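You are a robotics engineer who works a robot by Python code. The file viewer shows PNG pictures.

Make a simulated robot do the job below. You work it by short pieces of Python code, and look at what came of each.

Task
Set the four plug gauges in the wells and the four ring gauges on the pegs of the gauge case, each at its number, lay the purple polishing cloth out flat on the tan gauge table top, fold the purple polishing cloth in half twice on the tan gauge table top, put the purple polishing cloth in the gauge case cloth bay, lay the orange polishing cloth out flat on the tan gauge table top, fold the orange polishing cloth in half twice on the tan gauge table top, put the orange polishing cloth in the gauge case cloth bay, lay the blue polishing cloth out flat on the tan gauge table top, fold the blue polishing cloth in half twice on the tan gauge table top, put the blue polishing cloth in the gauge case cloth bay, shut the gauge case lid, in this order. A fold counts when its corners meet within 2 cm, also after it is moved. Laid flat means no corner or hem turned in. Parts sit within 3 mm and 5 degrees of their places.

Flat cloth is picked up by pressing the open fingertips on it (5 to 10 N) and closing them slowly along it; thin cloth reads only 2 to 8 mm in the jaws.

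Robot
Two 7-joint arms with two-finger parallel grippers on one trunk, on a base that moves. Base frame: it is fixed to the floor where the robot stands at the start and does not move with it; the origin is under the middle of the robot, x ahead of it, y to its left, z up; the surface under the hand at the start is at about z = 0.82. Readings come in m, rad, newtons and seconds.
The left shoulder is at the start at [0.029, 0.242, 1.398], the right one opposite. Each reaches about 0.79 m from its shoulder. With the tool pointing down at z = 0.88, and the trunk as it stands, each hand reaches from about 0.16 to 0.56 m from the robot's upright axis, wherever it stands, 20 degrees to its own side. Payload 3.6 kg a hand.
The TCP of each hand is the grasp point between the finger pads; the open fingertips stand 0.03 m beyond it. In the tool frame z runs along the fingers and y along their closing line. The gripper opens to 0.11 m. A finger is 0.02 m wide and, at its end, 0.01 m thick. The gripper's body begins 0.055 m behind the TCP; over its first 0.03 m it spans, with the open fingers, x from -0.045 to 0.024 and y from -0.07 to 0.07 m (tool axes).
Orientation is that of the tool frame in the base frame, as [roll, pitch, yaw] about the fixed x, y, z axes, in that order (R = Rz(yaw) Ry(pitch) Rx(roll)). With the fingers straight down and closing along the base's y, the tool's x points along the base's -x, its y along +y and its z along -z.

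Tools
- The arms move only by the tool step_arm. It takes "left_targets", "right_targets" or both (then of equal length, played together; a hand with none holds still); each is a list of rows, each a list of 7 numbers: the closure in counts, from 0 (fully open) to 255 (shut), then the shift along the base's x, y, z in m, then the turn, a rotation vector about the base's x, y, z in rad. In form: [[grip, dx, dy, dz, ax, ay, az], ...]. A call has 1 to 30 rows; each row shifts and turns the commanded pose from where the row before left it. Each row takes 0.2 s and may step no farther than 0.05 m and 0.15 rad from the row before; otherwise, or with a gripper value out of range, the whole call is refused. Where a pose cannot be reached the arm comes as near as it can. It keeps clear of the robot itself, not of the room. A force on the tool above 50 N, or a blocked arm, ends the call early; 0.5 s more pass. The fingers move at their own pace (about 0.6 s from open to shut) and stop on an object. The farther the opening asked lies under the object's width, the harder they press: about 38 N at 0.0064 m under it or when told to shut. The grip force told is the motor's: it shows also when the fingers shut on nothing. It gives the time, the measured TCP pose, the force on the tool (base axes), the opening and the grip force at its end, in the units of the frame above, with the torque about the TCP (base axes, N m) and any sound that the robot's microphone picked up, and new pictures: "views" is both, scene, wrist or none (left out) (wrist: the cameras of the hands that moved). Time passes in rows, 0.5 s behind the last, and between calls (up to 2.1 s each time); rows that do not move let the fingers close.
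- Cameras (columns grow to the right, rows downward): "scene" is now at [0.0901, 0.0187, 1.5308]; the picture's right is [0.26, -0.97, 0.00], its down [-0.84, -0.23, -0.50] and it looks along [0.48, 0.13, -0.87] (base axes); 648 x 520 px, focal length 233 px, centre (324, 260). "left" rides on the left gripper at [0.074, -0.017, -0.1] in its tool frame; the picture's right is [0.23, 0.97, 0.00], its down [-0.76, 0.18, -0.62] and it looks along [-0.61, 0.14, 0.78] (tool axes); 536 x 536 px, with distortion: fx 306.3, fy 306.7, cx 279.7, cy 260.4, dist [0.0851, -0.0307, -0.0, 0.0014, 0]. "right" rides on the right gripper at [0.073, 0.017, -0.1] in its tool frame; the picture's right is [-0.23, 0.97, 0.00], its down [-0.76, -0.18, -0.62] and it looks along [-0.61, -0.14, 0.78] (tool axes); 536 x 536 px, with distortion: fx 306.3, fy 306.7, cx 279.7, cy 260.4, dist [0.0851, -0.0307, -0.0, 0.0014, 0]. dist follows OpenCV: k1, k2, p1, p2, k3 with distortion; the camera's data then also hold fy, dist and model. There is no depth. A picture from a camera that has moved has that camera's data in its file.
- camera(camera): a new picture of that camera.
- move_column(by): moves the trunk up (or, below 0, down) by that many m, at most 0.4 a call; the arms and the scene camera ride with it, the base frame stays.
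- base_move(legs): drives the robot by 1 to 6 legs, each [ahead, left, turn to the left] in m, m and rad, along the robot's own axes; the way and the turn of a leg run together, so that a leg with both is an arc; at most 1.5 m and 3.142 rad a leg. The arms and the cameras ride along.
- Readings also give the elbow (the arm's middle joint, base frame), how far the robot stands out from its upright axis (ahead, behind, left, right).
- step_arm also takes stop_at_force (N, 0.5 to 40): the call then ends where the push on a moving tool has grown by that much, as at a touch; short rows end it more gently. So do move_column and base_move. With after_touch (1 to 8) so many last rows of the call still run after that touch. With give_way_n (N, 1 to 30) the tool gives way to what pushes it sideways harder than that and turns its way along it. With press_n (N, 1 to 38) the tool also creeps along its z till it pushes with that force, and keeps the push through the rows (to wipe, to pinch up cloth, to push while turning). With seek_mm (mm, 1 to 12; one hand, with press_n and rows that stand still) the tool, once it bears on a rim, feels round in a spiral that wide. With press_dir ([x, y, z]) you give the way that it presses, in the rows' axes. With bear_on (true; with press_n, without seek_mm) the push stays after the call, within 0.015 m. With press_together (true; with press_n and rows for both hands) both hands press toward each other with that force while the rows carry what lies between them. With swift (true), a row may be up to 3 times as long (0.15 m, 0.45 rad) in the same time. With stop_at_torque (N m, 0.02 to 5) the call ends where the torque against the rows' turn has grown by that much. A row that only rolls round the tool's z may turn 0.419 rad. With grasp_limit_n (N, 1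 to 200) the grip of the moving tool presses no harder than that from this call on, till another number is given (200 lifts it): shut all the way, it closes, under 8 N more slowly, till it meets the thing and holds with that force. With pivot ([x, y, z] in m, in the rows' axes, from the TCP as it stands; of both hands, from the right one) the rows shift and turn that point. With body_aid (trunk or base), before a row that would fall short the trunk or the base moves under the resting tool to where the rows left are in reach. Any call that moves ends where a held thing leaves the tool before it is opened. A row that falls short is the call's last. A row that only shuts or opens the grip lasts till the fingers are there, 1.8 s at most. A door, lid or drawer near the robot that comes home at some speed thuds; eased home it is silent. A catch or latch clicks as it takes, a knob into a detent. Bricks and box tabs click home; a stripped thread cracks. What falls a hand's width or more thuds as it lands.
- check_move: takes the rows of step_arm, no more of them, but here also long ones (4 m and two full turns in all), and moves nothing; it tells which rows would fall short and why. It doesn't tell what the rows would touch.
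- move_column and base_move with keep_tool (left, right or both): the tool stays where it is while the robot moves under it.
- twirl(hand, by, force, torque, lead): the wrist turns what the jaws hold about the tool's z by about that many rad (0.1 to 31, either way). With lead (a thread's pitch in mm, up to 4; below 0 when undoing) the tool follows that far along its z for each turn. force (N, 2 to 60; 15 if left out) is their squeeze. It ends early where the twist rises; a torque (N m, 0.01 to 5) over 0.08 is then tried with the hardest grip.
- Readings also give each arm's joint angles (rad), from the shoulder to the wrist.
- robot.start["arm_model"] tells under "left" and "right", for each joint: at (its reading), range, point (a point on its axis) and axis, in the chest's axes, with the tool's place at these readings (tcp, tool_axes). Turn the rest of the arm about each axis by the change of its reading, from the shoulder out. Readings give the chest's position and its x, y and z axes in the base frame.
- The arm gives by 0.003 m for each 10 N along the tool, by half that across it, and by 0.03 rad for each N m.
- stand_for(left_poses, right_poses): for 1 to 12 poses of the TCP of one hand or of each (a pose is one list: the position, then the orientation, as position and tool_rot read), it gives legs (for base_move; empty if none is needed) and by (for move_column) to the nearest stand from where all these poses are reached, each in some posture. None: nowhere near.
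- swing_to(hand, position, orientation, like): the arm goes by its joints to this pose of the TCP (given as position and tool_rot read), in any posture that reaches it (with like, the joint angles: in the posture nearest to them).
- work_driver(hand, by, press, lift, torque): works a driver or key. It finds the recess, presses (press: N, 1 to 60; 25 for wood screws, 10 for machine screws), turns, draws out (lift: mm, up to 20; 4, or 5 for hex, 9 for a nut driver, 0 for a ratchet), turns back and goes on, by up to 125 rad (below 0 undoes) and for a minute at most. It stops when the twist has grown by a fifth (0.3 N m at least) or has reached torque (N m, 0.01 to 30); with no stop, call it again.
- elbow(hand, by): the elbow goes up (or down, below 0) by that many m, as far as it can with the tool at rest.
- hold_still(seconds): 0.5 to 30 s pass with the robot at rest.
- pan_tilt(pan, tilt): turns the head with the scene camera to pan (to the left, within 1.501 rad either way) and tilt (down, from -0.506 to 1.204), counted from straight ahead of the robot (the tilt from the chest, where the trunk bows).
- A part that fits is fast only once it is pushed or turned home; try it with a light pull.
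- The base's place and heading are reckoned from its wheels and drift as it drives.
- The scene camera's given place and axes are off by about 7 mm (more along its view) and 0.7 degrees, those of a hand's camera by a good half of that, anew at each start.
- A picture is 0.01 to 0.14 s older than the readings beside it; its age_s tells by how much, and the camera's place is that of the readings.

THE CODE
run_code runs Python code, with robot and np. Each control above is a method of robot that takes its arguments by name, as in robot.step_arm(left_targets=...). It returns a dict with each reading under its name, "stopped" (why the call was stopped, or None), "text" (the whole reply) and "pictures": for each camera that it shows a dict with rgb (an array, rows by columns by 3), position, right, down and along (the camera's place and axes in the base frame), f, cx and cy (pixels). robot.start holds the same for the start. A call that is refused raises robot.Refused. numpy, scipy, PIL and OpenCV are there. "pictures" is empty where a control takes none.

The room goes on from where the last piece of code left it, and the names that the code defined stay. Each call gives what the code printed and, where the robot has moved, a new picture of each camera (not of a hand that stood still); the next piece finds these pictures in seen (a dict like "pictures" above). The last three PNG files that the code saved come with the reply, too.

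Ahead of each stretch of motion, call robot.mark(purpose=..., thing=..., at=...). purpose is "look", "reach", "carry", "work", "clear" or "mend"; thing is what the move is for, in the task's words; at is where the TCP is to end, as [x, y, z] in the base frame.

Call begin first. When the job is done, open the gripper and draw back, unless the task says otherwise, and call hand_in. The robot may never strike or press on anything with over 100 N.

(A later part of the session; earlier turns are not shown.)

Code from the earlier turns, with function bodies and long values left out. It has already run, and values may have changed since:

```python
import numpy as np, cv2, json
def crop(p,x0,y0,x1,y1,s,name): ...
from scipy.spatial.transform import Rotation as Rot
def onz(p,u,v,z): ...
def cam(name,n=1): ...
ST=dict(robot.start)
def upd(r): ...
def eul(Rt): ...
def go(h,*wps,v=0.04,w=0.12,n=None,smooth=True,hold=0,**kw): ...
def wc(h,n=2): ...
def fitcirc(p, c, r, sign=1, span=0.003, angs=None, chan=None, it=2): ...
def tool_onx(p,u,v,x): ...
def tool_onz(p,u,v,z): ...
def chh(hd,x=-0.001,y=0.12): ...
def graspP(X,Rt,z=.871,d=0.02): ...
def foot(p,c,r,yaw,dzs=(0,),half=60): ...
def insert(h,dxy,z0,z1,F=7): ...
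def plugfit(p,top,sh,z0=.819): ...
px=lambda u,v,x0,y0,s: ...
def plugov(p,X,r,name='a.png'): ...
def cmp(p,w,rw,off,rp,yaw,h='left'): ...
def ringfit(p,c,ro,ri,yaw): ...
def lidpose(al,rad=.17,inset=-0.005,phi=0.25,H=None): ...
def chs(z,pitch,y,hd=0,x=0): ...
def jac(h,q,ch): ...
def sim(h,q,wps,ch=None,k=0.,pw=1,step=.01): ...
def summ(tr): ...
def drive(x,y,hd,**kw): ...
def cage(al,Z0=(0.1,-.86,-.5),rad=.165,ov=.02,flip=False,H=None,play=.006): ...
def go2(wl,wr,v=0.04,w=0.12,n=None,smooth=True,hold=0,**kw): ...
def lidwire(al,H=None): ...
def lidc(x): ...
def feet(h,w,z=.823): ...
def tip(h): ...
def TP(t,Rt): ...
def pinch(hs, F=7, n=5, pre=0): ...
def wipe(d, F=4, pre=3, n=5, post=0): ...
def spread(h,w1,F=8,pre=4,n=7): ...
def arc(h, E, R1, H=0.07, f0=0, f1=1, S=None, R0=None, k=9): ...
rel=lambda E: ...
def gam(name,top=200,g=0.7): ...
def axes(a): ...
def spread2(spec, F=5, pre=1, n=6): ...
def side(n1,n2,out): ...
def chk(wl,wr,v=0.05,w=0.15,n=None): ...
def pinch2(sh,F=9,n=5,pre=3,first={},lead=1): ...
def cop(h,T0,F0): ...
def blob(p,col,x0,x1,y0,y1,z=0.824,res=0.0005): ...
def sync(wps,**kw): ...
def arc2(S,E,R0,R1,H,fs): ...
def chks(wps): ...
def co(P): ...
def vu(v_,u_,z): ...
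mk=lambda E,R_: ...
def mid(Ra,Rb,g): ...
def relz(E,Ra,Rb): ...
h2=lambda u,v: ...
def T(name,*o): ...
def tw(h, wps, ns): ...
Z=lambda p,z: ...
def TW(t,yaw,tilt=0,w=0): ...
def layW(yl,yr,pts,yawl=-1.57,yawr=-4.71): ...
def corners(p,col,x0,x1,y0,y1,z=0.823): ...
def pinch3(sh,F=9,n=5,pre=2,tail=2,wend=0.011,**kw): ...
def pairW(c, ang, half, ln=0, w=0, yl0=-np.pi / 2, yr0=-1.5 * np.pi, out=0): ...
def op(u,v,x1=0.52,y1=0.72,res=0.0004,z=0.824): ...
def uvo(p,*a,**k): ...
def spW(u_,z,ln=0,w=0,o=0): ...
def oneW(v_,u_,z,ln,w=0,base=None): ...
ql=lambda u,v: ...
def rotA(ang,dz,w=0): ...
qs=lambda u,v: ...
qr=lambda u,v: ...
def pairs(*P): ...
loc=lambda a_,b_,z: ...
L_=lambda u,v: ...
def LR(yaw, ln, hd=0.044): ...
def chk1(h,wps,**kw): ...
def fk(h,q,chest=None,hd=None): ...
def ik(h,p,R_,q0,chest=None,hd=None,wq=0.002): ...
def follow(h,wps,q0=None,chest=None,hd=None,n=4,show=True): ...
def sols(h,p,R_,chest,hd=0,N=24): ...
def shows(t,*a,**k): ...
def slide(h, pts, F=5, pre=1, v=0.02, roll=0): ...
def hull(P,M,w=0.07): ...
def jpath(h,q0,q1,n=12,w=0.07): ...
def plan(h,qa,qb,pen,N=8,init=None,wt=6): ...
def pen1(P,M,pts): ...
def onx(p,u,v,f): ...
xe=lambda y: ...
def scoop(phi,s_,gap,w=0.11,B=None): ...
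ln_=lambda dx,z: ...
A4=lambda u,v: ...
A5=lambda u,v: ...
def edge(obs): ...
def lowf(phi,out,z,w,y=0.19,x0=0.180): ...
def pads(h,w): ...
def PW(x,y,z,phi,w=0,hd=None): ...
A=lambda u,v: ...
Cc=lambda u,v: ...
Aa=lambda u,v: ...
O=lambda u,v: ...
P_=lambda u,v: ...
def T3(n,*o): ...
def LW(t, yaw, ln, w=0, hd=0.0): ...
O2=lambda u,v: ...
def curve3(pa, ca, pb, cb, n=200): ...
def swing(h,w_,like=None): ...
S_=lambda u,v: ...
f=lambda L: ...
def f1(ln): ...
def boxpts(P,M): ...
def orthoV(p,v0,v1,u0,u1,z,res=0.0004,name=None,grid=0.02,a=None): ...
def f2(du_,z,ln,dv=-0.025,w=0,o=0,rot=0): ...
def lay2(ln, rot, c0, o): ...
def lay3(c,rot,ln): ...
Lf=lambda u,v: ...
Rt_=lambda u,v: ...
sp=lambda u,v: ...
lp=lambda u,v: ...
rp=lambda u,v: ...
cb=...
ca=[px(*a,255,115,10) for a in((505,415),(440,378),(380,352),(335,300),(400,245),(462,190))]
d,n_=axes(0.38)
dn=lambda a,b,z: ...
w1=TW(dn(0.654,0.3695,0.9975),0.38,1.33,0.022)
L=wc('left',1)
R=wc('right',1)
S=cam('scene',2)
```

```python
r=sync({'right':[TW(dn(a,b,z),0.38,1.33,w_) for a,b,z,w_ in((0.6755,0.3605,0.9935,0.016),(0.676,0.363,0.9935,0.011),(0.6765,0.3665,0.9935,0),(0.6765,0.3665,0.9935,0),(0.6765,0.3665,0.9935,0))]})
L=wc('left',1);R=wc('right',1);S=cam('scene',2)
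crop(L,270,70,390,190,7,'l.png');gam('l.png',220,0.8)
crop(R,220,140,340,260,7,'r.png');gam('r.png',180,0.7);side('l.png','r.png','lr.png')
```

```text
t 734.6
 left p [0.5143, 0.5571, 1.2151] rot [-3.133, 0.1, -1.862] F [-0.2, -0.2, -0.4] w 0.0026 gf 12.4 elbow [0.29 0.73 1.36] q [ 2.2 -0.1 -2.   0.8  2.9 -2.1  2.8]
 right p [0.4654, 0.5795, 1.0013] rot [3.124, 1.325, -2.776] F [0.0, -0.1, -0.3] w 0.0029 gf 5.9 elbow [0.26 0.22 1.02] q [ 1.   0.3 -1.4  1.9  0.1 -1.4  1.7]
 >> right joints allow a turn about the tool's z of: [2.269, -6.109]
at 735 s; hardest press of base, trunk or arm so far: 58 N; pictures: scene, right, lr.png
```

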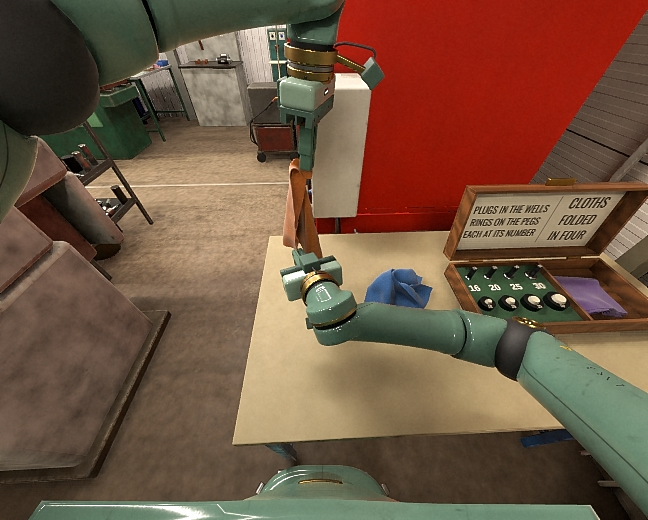

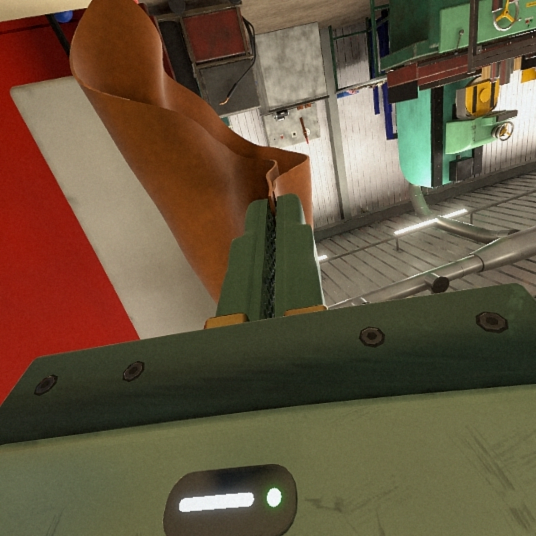

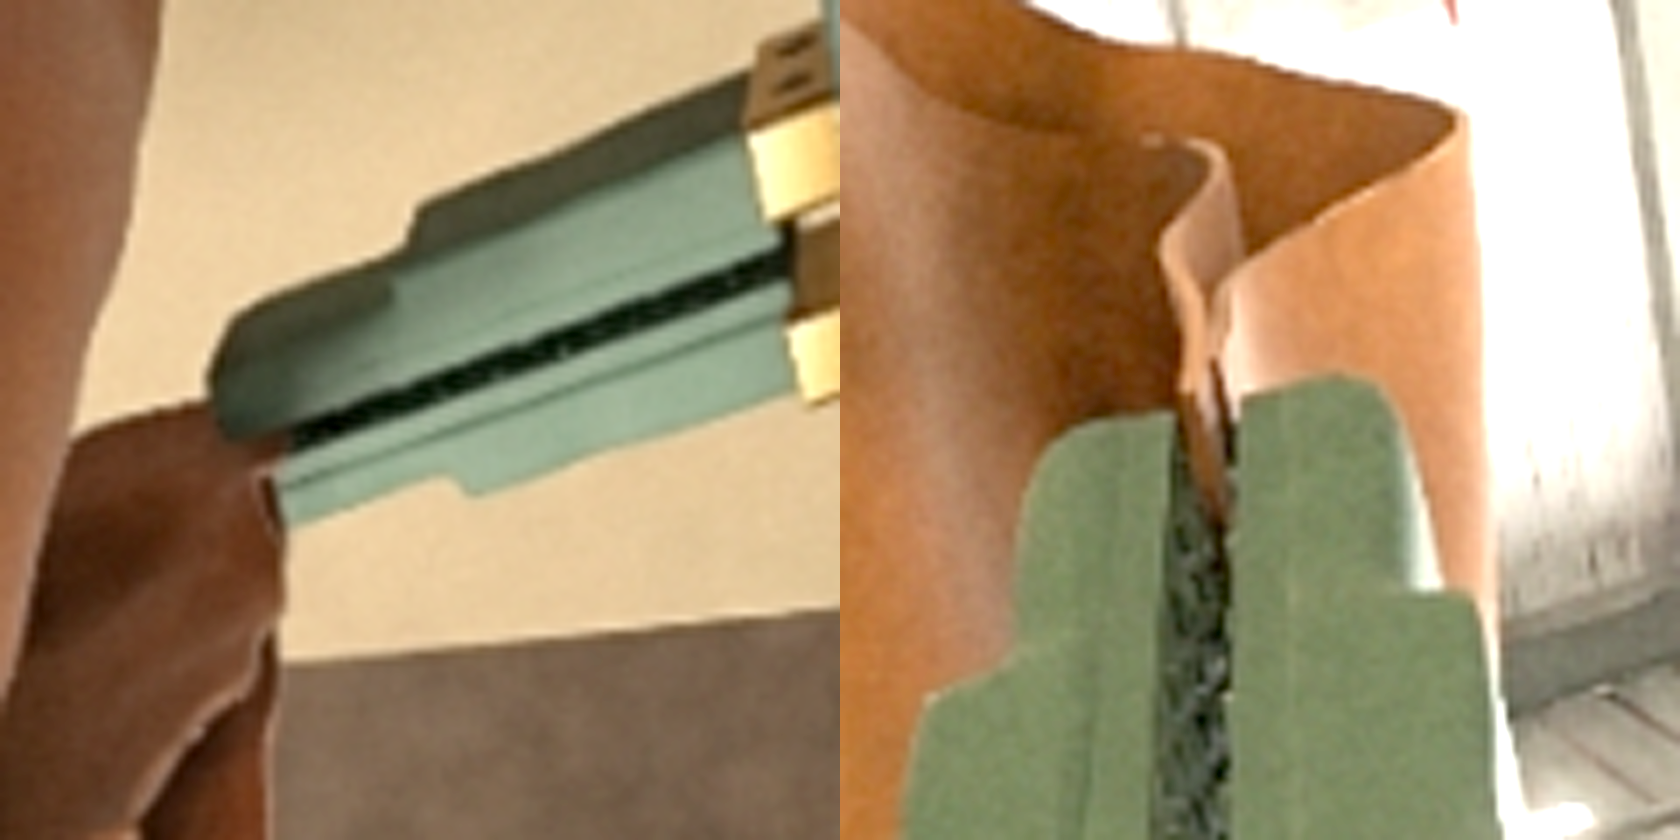

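```python
wl=[TW((0.515,0.598,1.175),0.8,0.1,0),TW((0.505,0.635,1.145),0.35,0.08,0),TW((0.49,0.654,1.10),0.0,0.03,0)]
wr=[TW((0.464,0.542,1.002),0.85,1.15,0),TW((0.467,0.492,1.035),1.3,0.72,0),TW((0.49,0.462,1.092),1.59,0.1,0)]
print([np.linalg.norm(a[0]+a[1].apply([0,0,.03])-b[0]-b[1].apply([0,0,.03])).round(3) for a,b in zip(wl,wr)])
follow('left',wl);follow('right',wr)
W={'left':tw('left',wl,(6,6,7)),'right':tw('right',wr,(6,6,7))};print(chks(W))
robot.mark(purpose='work',thing='orange polishing cloth',at=wr[-1][0].round(3).tolist())
W={'left':tw('left',wl[:1],(6,)),'right':tw('right',wr[:1],(6,))}
r=sync(W)
L=wc('left',1);R=wc('right',1);S=cam('scene',2)
crop(S,230,120,400,330,5,'s.png');gam('s.png',220,0.8)
```

```text
[np.float64(0.189), np.float64(0.184), np.float64(0.192)]
    [ 2.09  0.15 -1.62  1.05  2.6  -2.23  2.5 ] 0.0001 elbow [0.31 0.79 1.33]
    [ 1.99  0.34 -1.54  1.29  2.49 -2.18  2.08] 0.0001 elbow [0.31 0.85 1.3 ]
    [ 1.89  0.44 -1.52  1.43  2.43 -2.12  1.73] 0.0 elbow [0.31 0.88 1.27]
    [ 1.33  0.69 -1.57  2.1   0.48 -0.76  1.27] 0.0 elbow [0.26 0.11 1.12]
    [ 1.73  0.71 -1.65  1.82  2.   -0.94 -0.02] 0.0 elbow [0.27 0.11 1.22]
    [ 1.88  0.34 -1.54  1.34  2.43 -1.98  0.08] 0.0001 elbow [0.32 0.21 1.27]
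every row is in reach
t 737.3
 left p [0.5137, 0.5957, 1.2042] rot [3.132, 0.099, -2.341] F [-0.1, -0.6, -0.7] w 0.0026 gf 13.1 elbow [0.3  0.78 1.35] q [ 2.2  0.1 -1.8  1.   2.7 -2.1  2.4]
 right p [0.4462, 0.5211, 1.0141] rot [-3.134, 1.157, -2.286] F [0.2, 0.1, -0.1] w 0.0029 gf 6.6 elbow [0.26 0.11 1.12] q [ 1.3  0.7 -1.6  2.1  0.5 -0.8  1.3]
 >> left joints allow a turn about the tool's z of: [5.934, -0.698]
 >> right joints allow a turn about the tool's z of: [2.967, -5.76]
at 738 s; hardest press of base, trunk or arm so far: 58 N; pictures: scene, right, left, s.png
```

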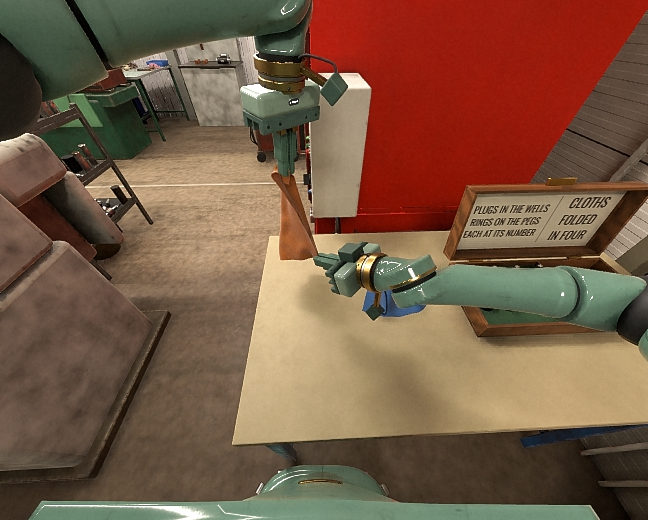

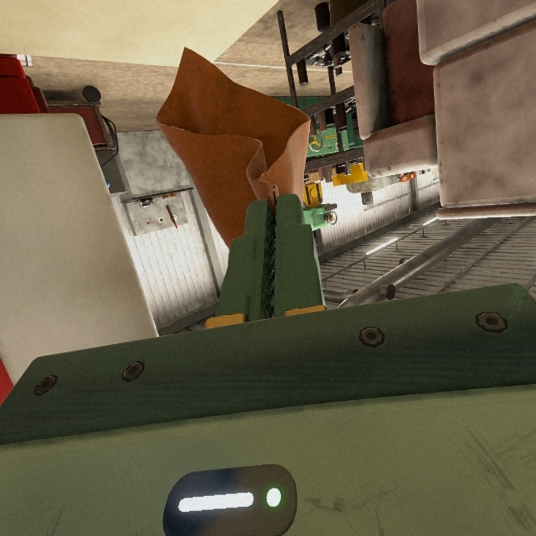

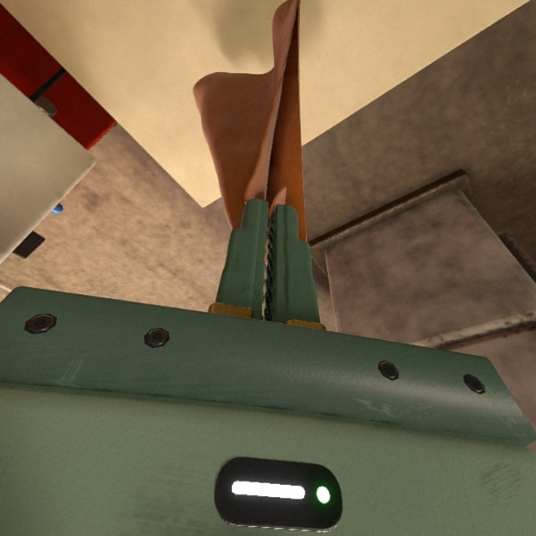

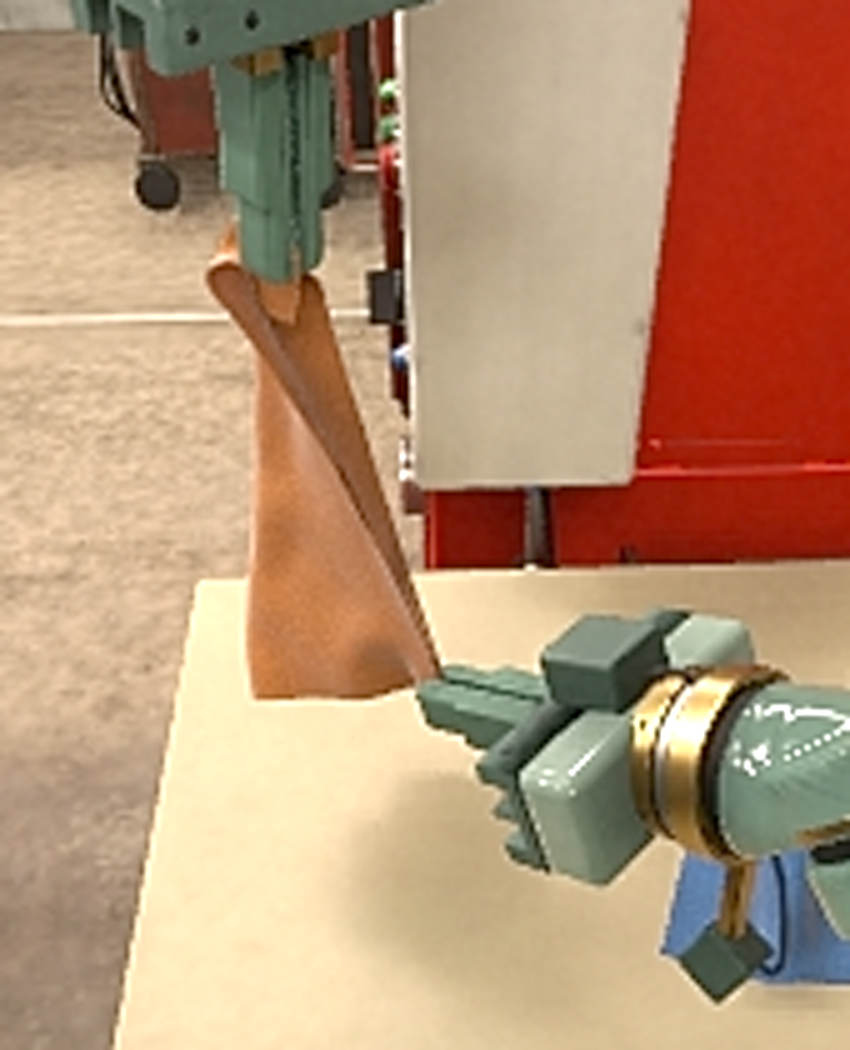

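```python
R=wc('right',3);S=cam('scene',4)
crop(R,240,130,310,230,11,'r.png');gam('r.png',150,0.7)
crop(S,295,230,340,275,20,'s.png');gam('s.png',220,0.8)
print(ST['right_width'],ST['right_finger_force'])
```

```text
0.0029 6.6
at 741 s; hardest press of base, trunk or arm so far: 58 N; pictures: r.png, s.png
```

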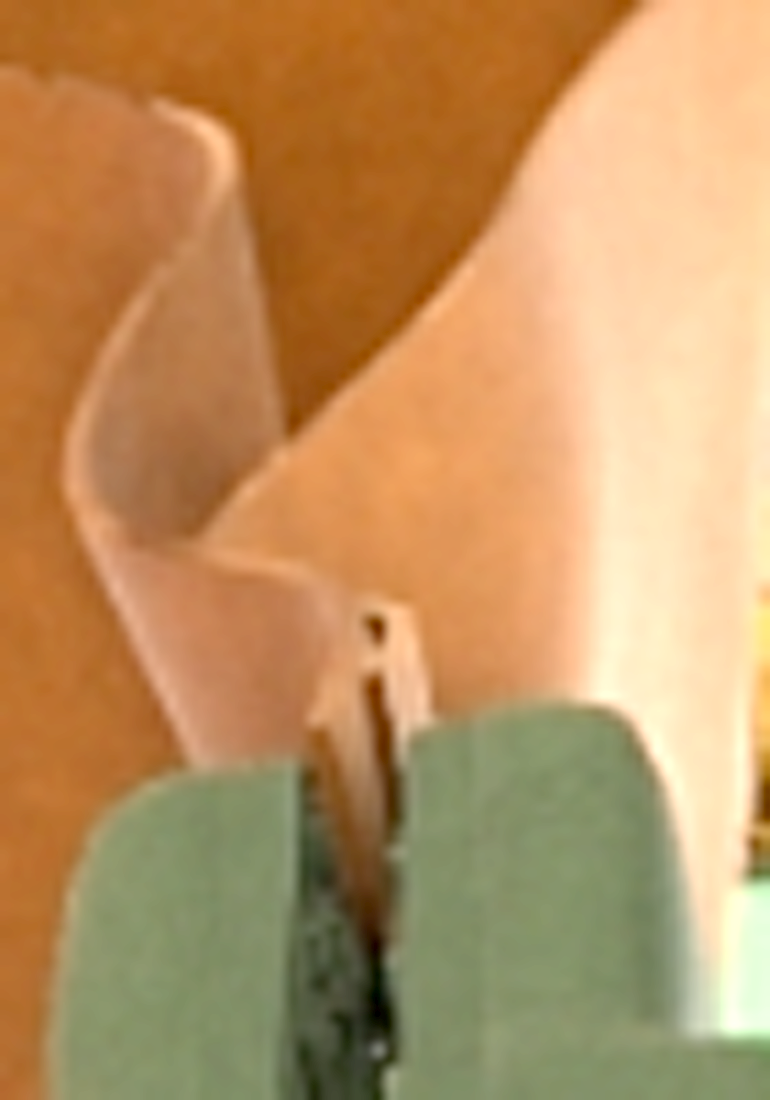

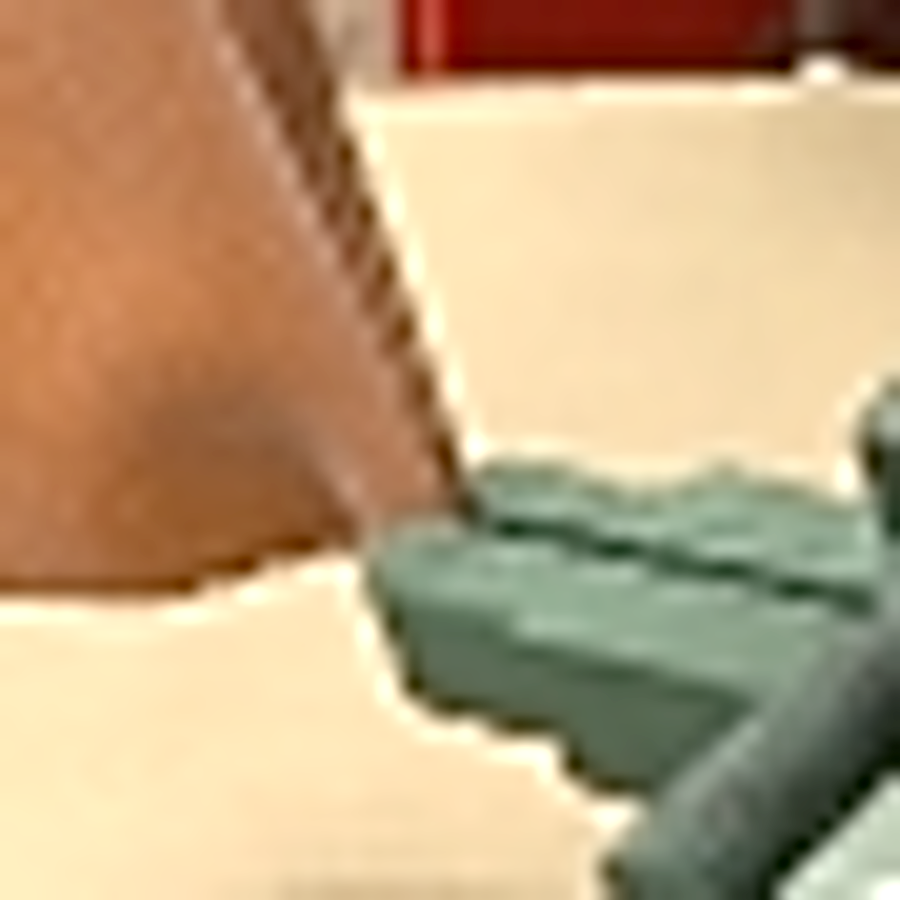

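```python
robot.mark(purpose='mend',thing='orange polishing cloth',at=[0.39,0.52,1.01])
tr=tip('right');d2=axes(0.85)[0]
wr=[TW(tr,0.85,1.15,0.024),TW(tr-d2*0.02+[0,0,0.005],0.8,1.2,0.024),TW((0.415,0.53,1.005),0.5,1.33,0.024)]
wl=[TW((0.515,0.598,1.175),0.8,0.1,0),TW((0.515,0.59,1.178),0.88,0.0,0),TW((0.515,0.56,1.19),1.2,-0.45,0)]
W={'left':tw('left',wl,(1,2,6)),'right':tw('right',wr,(1,2,6))};print(chks(W));follow('left',wl)
r=sync(W,quiet=True);upd(robot.hold_still(seconds=2))
L=wc('left',1);R=wc('right',1);S=cam('scene',2)
crop(S,250,130,400,330,5,'s.png');gam('s.png',220,0.8)
crop(L,0,0,536,536,1.6,'l.png');crop(R,0,0,536,536,1.6,'r.png');side('l.png','r.png','lr.png')
```

```text
every row is in reach
    [ 2.09  0.15 -1.62  1.05  2.6  -2.23  2.5 ] 0.0001 elbow [0.31 0.79 1.33]
    [ 2.05  0.12 -1.56  0.95  2.67 -2.29  2.57] 0.0002 elbow [0.31 0.78 1.32]
    [ 1.9   0.17 -1.27  0.83  2.73 -2.23  2.81] 0.0003 elbow [0.32 0.8  1.28]
at 746 s; hardest press of base, trunk or arm so far: 58 N; pictures: scene, right, left, s.png, lr.png
```

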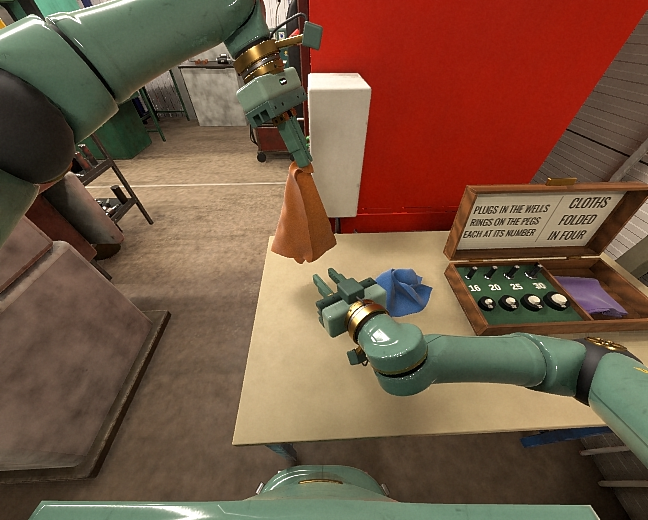

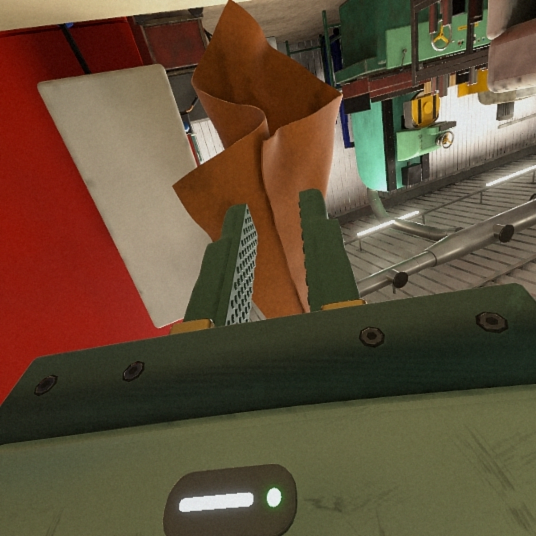

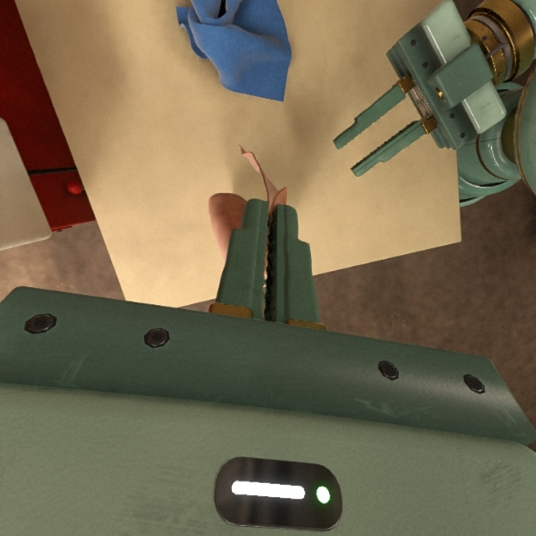

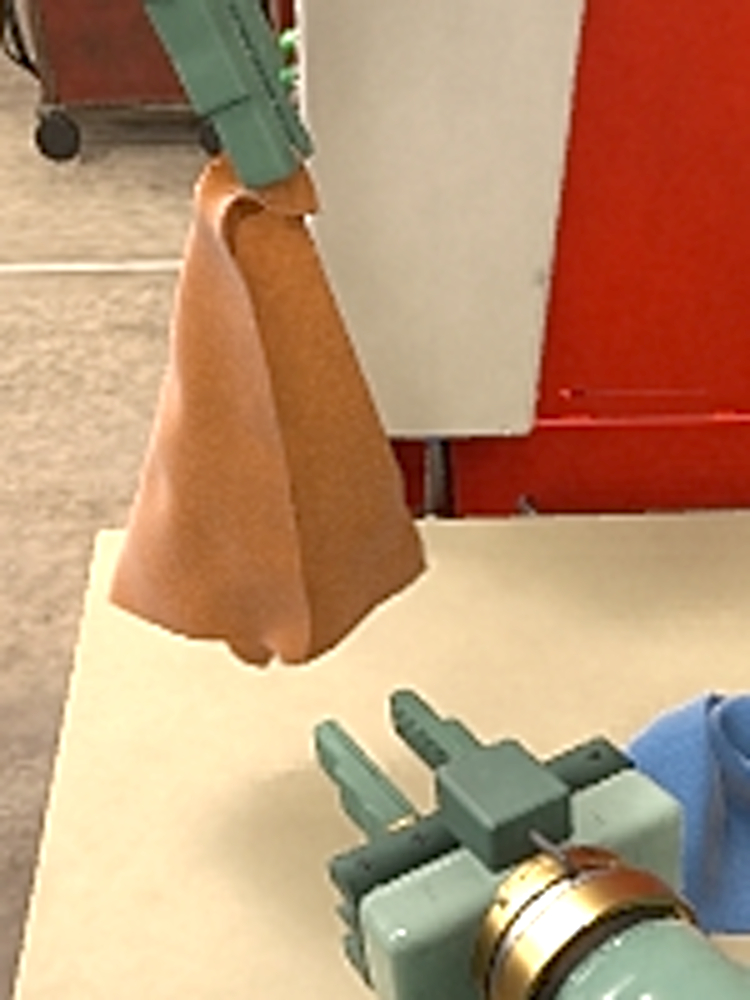

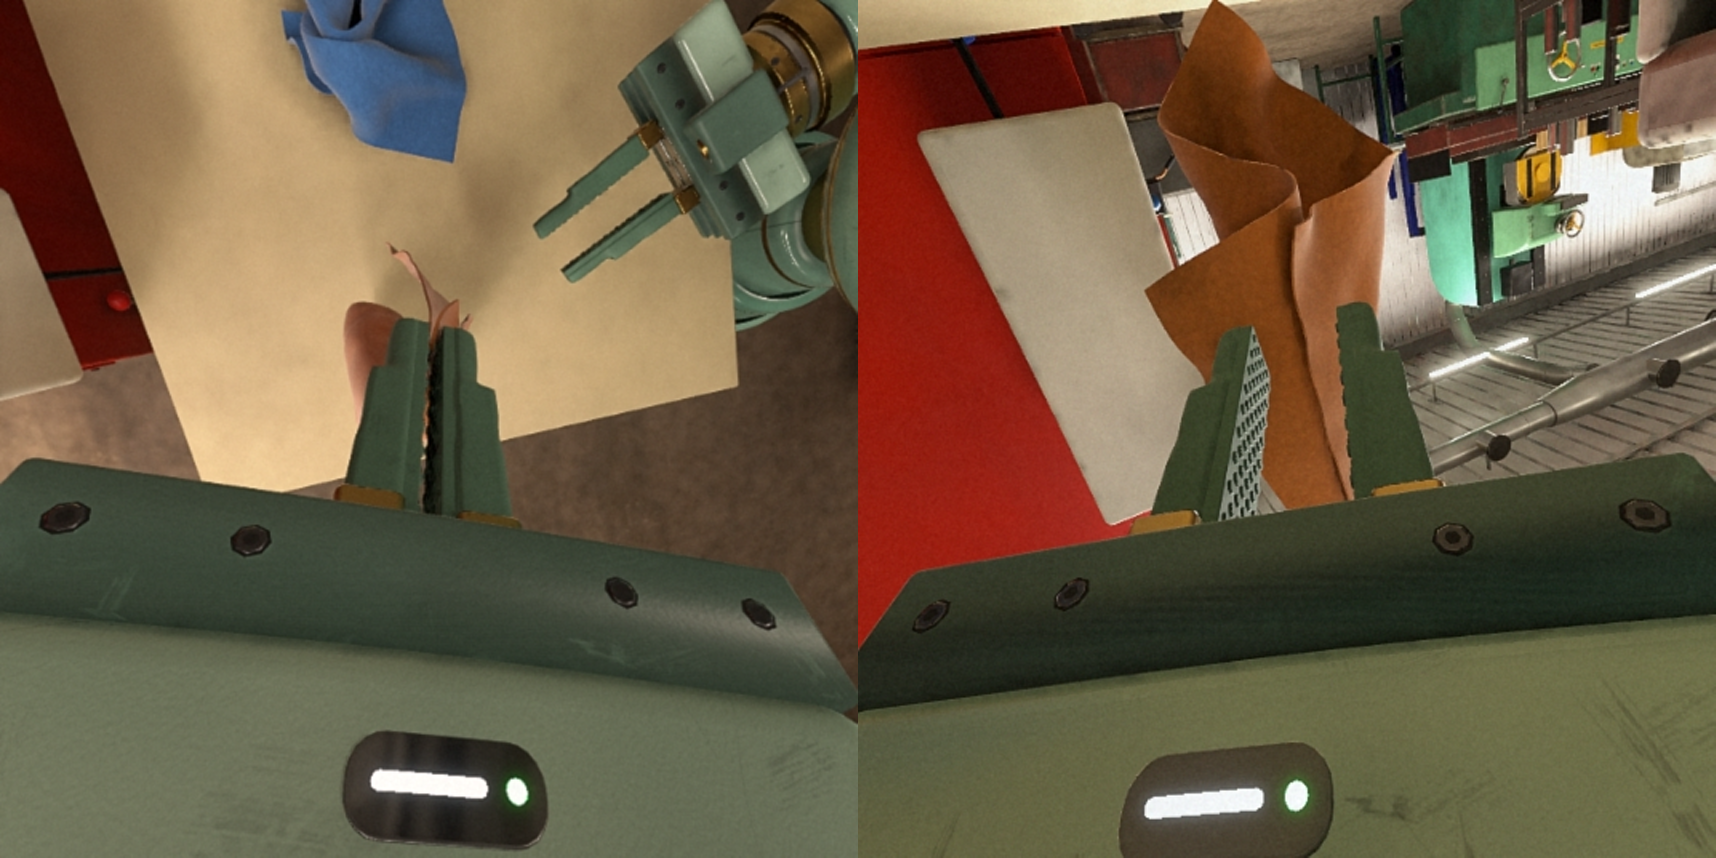

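```python
L=wc('left',1);R=wc('right',1);S=cam('scene',2)
crop(R,160,110,290,240,7,'r.png');gam('r.png',180,0.7)
crop(L,210,130,310,230,9,'l.png');gam('l.png',220,0.8)
crop(S,290,215,345,270,16,'s.png');gam('s.png',220,0.8)
```

```text
at 748 s; hardest press of base, trunk or arm so far: 58 N; pictures: r.png, l.png, s.png
```

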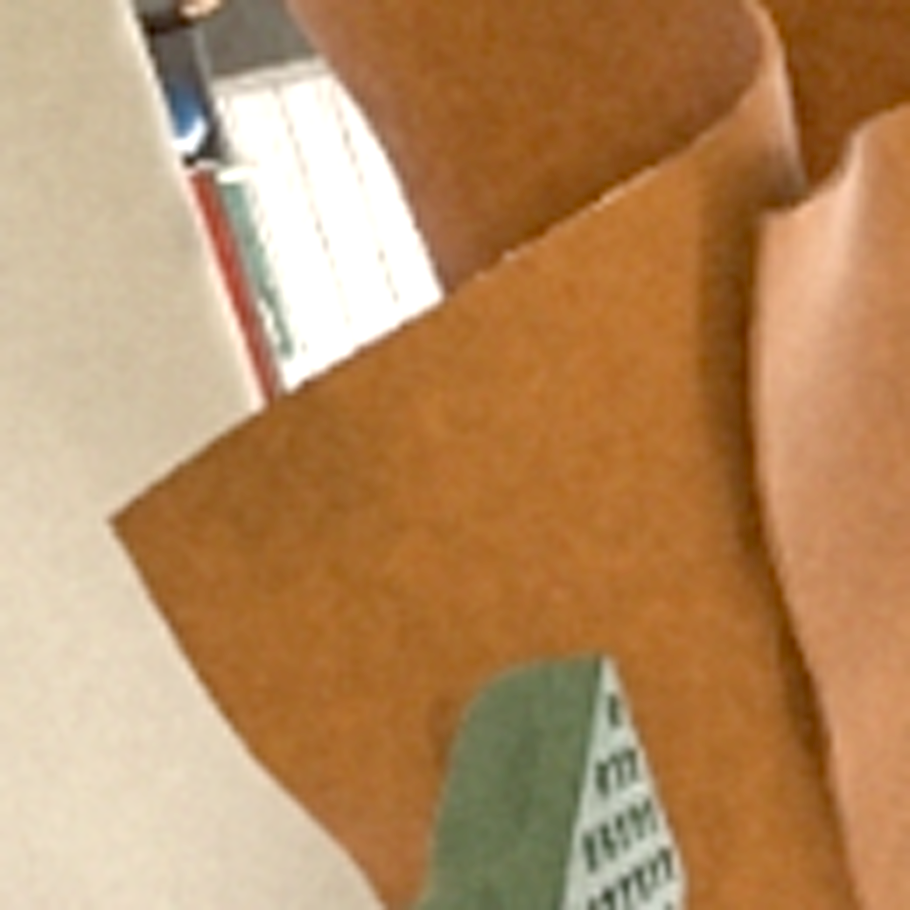

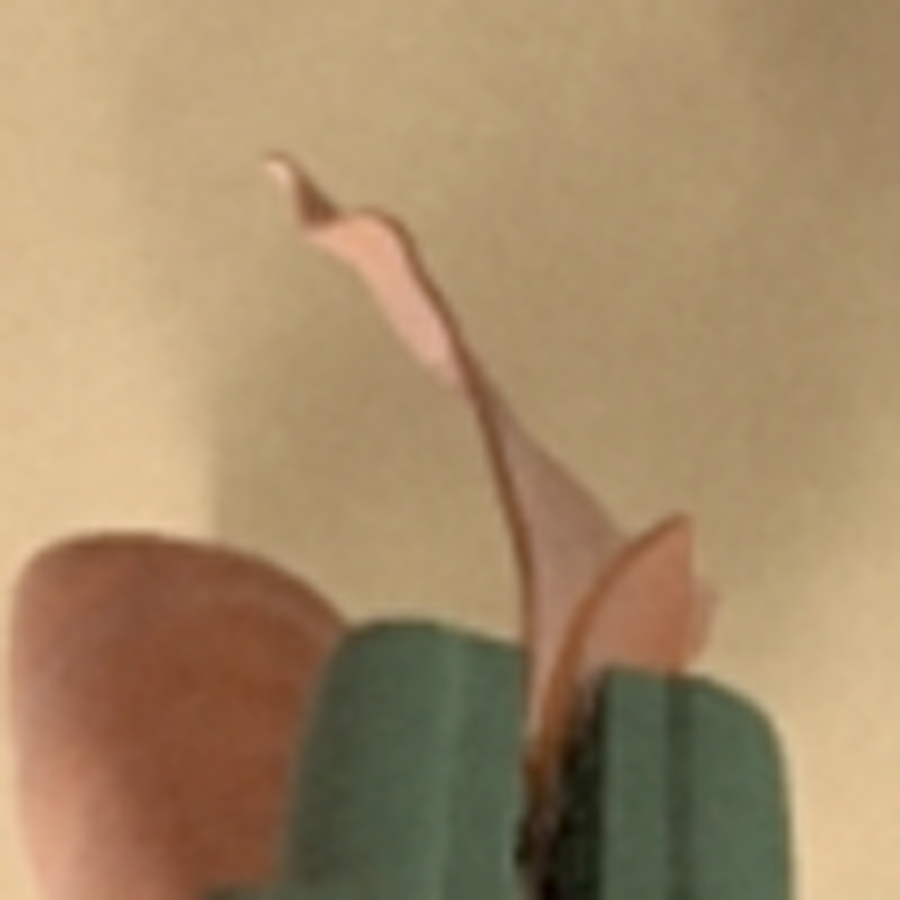

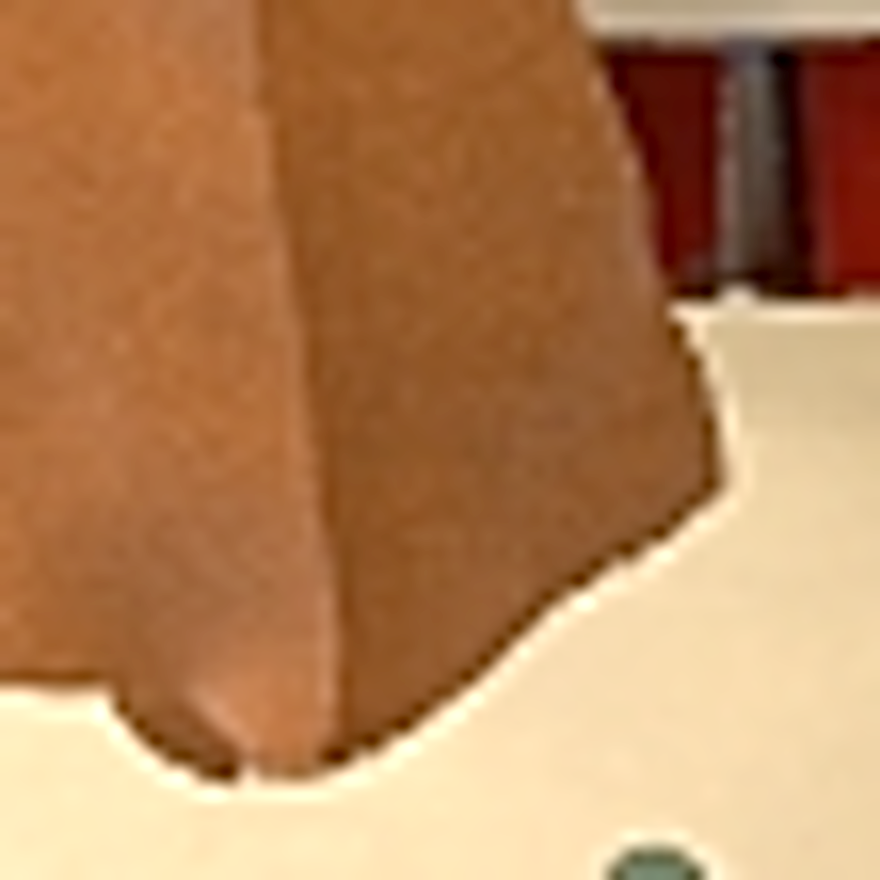

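```python
sp=lambda u,v:(S,*px(u,v,290,215,16));lp=lambda u,v:(L,*px(u,v,210,130,9));rp=lambda u,v:(R,*px(u,v,160,110,7))
C1=T3('C1 l-r',lp(268,157),rp(108,520));T3('C1 s-r',sp(728,485),rp(108,520))
ca=[px(*a,160,110,7) for a in((215,440),(350,355),(500,262),(650,168),(740,100))]
cb=[px(*a,290,215,16) for a in((728,485),(650,545),(560,605),(470,690),(400,742),(340,770),(300,785))]
hem=curve3(R,ca,S,cb)
cb=[px(*a,210,130,9) for a in((268,157),(310,235),(360,270),(400,335),(460,390),(560,480),(630,545),(715,600))]
hem=curve3(R,ca,L,cb)
print(tip('left'),tip('right'))
```

```text
C1 l-r [0.5254 0.5015 0.9901] [0.0005, 0.0005]
C1 s-r [0.5209 0.5022 0.9895] [0.0016, 0.0016]
(190.28571428571428, 172.42857142857144) [0.5156 0.5128 0.9846] [0.0, 0.0]
(209.57142857142856, 160.28571428571428) [0.5071 0.5267 0.9796] [0.0001, 0.0001]
(231.0, 147.0) [0.4945 0.5406 0.9744] [0.0001, 0.0001]
(252.42857142857144, 133.57142857142858) [0.4853 0.5543 0.9696] [0.0, 0.0]
(265.2857142857143, 123.85714285714286) [0.4831 0.5638 0.9659] [0.0, 0.0]
(190.28571428571428, 172.42857142857144) [0.5193 0.5133 0.9849] [0.0, 0.0]
(209.57142857142856, 160.28571428571428) [0.5099 0.5275 0.9798] [0.0, 0.0]
(231.0, 147.0) [0.4977 0.5417 0.9745] [0.0001, 0.0001]
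(252.42857142857144, 133.57142857142858) [0.4864 0.5547 0.9696] [0.0001, 0.0001]
(265.2857142857143, 123.85714285714286) [0.4782 0.5617 0.9659] [0.0, 0.0]
[0.5148 0.5608 1.1911] [0.4152 0.5304 1.0049]
at 748 s; hardest press of base, trunk or arm so far: 58 N; pictures: none, as the robot has not moved
```

```python
off=C1-tip('left');pL=np.array((0.485,0.60,1.191));c=pL+Rot.from_euler('z',-0.6).apply(off);hr=1.51;d,n_=axes(hr)
wl=[TW((0.503,0.584,1.191),0.92,-0.45,0),TW(pL,0.6,-0.45,0)]
wr=[TW((0.425,0.49,1.008),1.0,1.28,0.028),TW(c-d*0.04+[0,0,0.022],hr,1.25,0.03)]
print(c,chk(wl,wr,n=15));follow('left',wl);follow('right',wr)
robot.mark(purpose='reach',thing='orange polishing cloth',at=wr[-1][0].round(3).tolist())
r=go2(wl,wr,n=15,hold=8)
S=cam('scene',2);L=wc('left',1);R=wc('right',1)
crop(L,200,70,340,230,6,'l.png');gam('l.png',220,0.8)
crop(R,200,100,340,260,6,'r.png');gam('r.png',180,0.7);side('l.png','r.png','lr.png')
crop(S,290,235,345,290,16,'s.png');gam('s.png',220,0.8)
```

```text
[0.4603 0.5451 0.9901] (15, 'every row is in reach')
    [ 1.82  0.13 -1.03  0.77  2.83 -2.64  2.84] 0.0069 elbow [0.33 0.79 1.27]
    [ 1.82  0.21 -1.12  0.95  2.83 -2.56  2.56] 0.0423 elbow [0.33 0.81 1.26]
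    [ 1.31  0.96 -1.64  2.2   0.11 -0.35  1.28] 0.0 elbow [0.21 0.05 1.13]
    [ 1.64  0.75 -1.91  1.67 -0.26  0.62  1.23] 0.0 elbow [0.26 0.1  1.19]
t 750.6
 left p [0.5136, 0.5942, 1.2156] rot [-3.129, -0.443, -2.22] F [-0.6, 0.2, 0.8] w 0.0026 gf 12.4 elbow [0.33 0.78 1.27] q [ 1.8  0.1 -1.1  0.7  2.9 -2.6  2.8]
 right p [0.4211, 0.4693, 1.0177] rot [-3.12, 1.272, -1.984] F [0.2, -0.3, -0.2] w 0.0268 gf 0.1 elbow [0.22 0.06 1.16] q [ 1.5  0.9 -1.8  2.1  0.1 -0.1  1.2]
 >> left hand out of reach, approached as far as the arm can: row 9 (row 9: joint 5 at its end (1 is at the shoulder); short by 0.003 m and 0.035 rad)
 >> left joints allow a turn about the tool's z of: [0.698, -0.175]
 >> right joints allow a turn about the tool's z of: [3.142, -5.934]
at 751 s; hardest press of base, trunk or arm so far: 58 N; pictures: scene, right, left, lr.png, s.png
```

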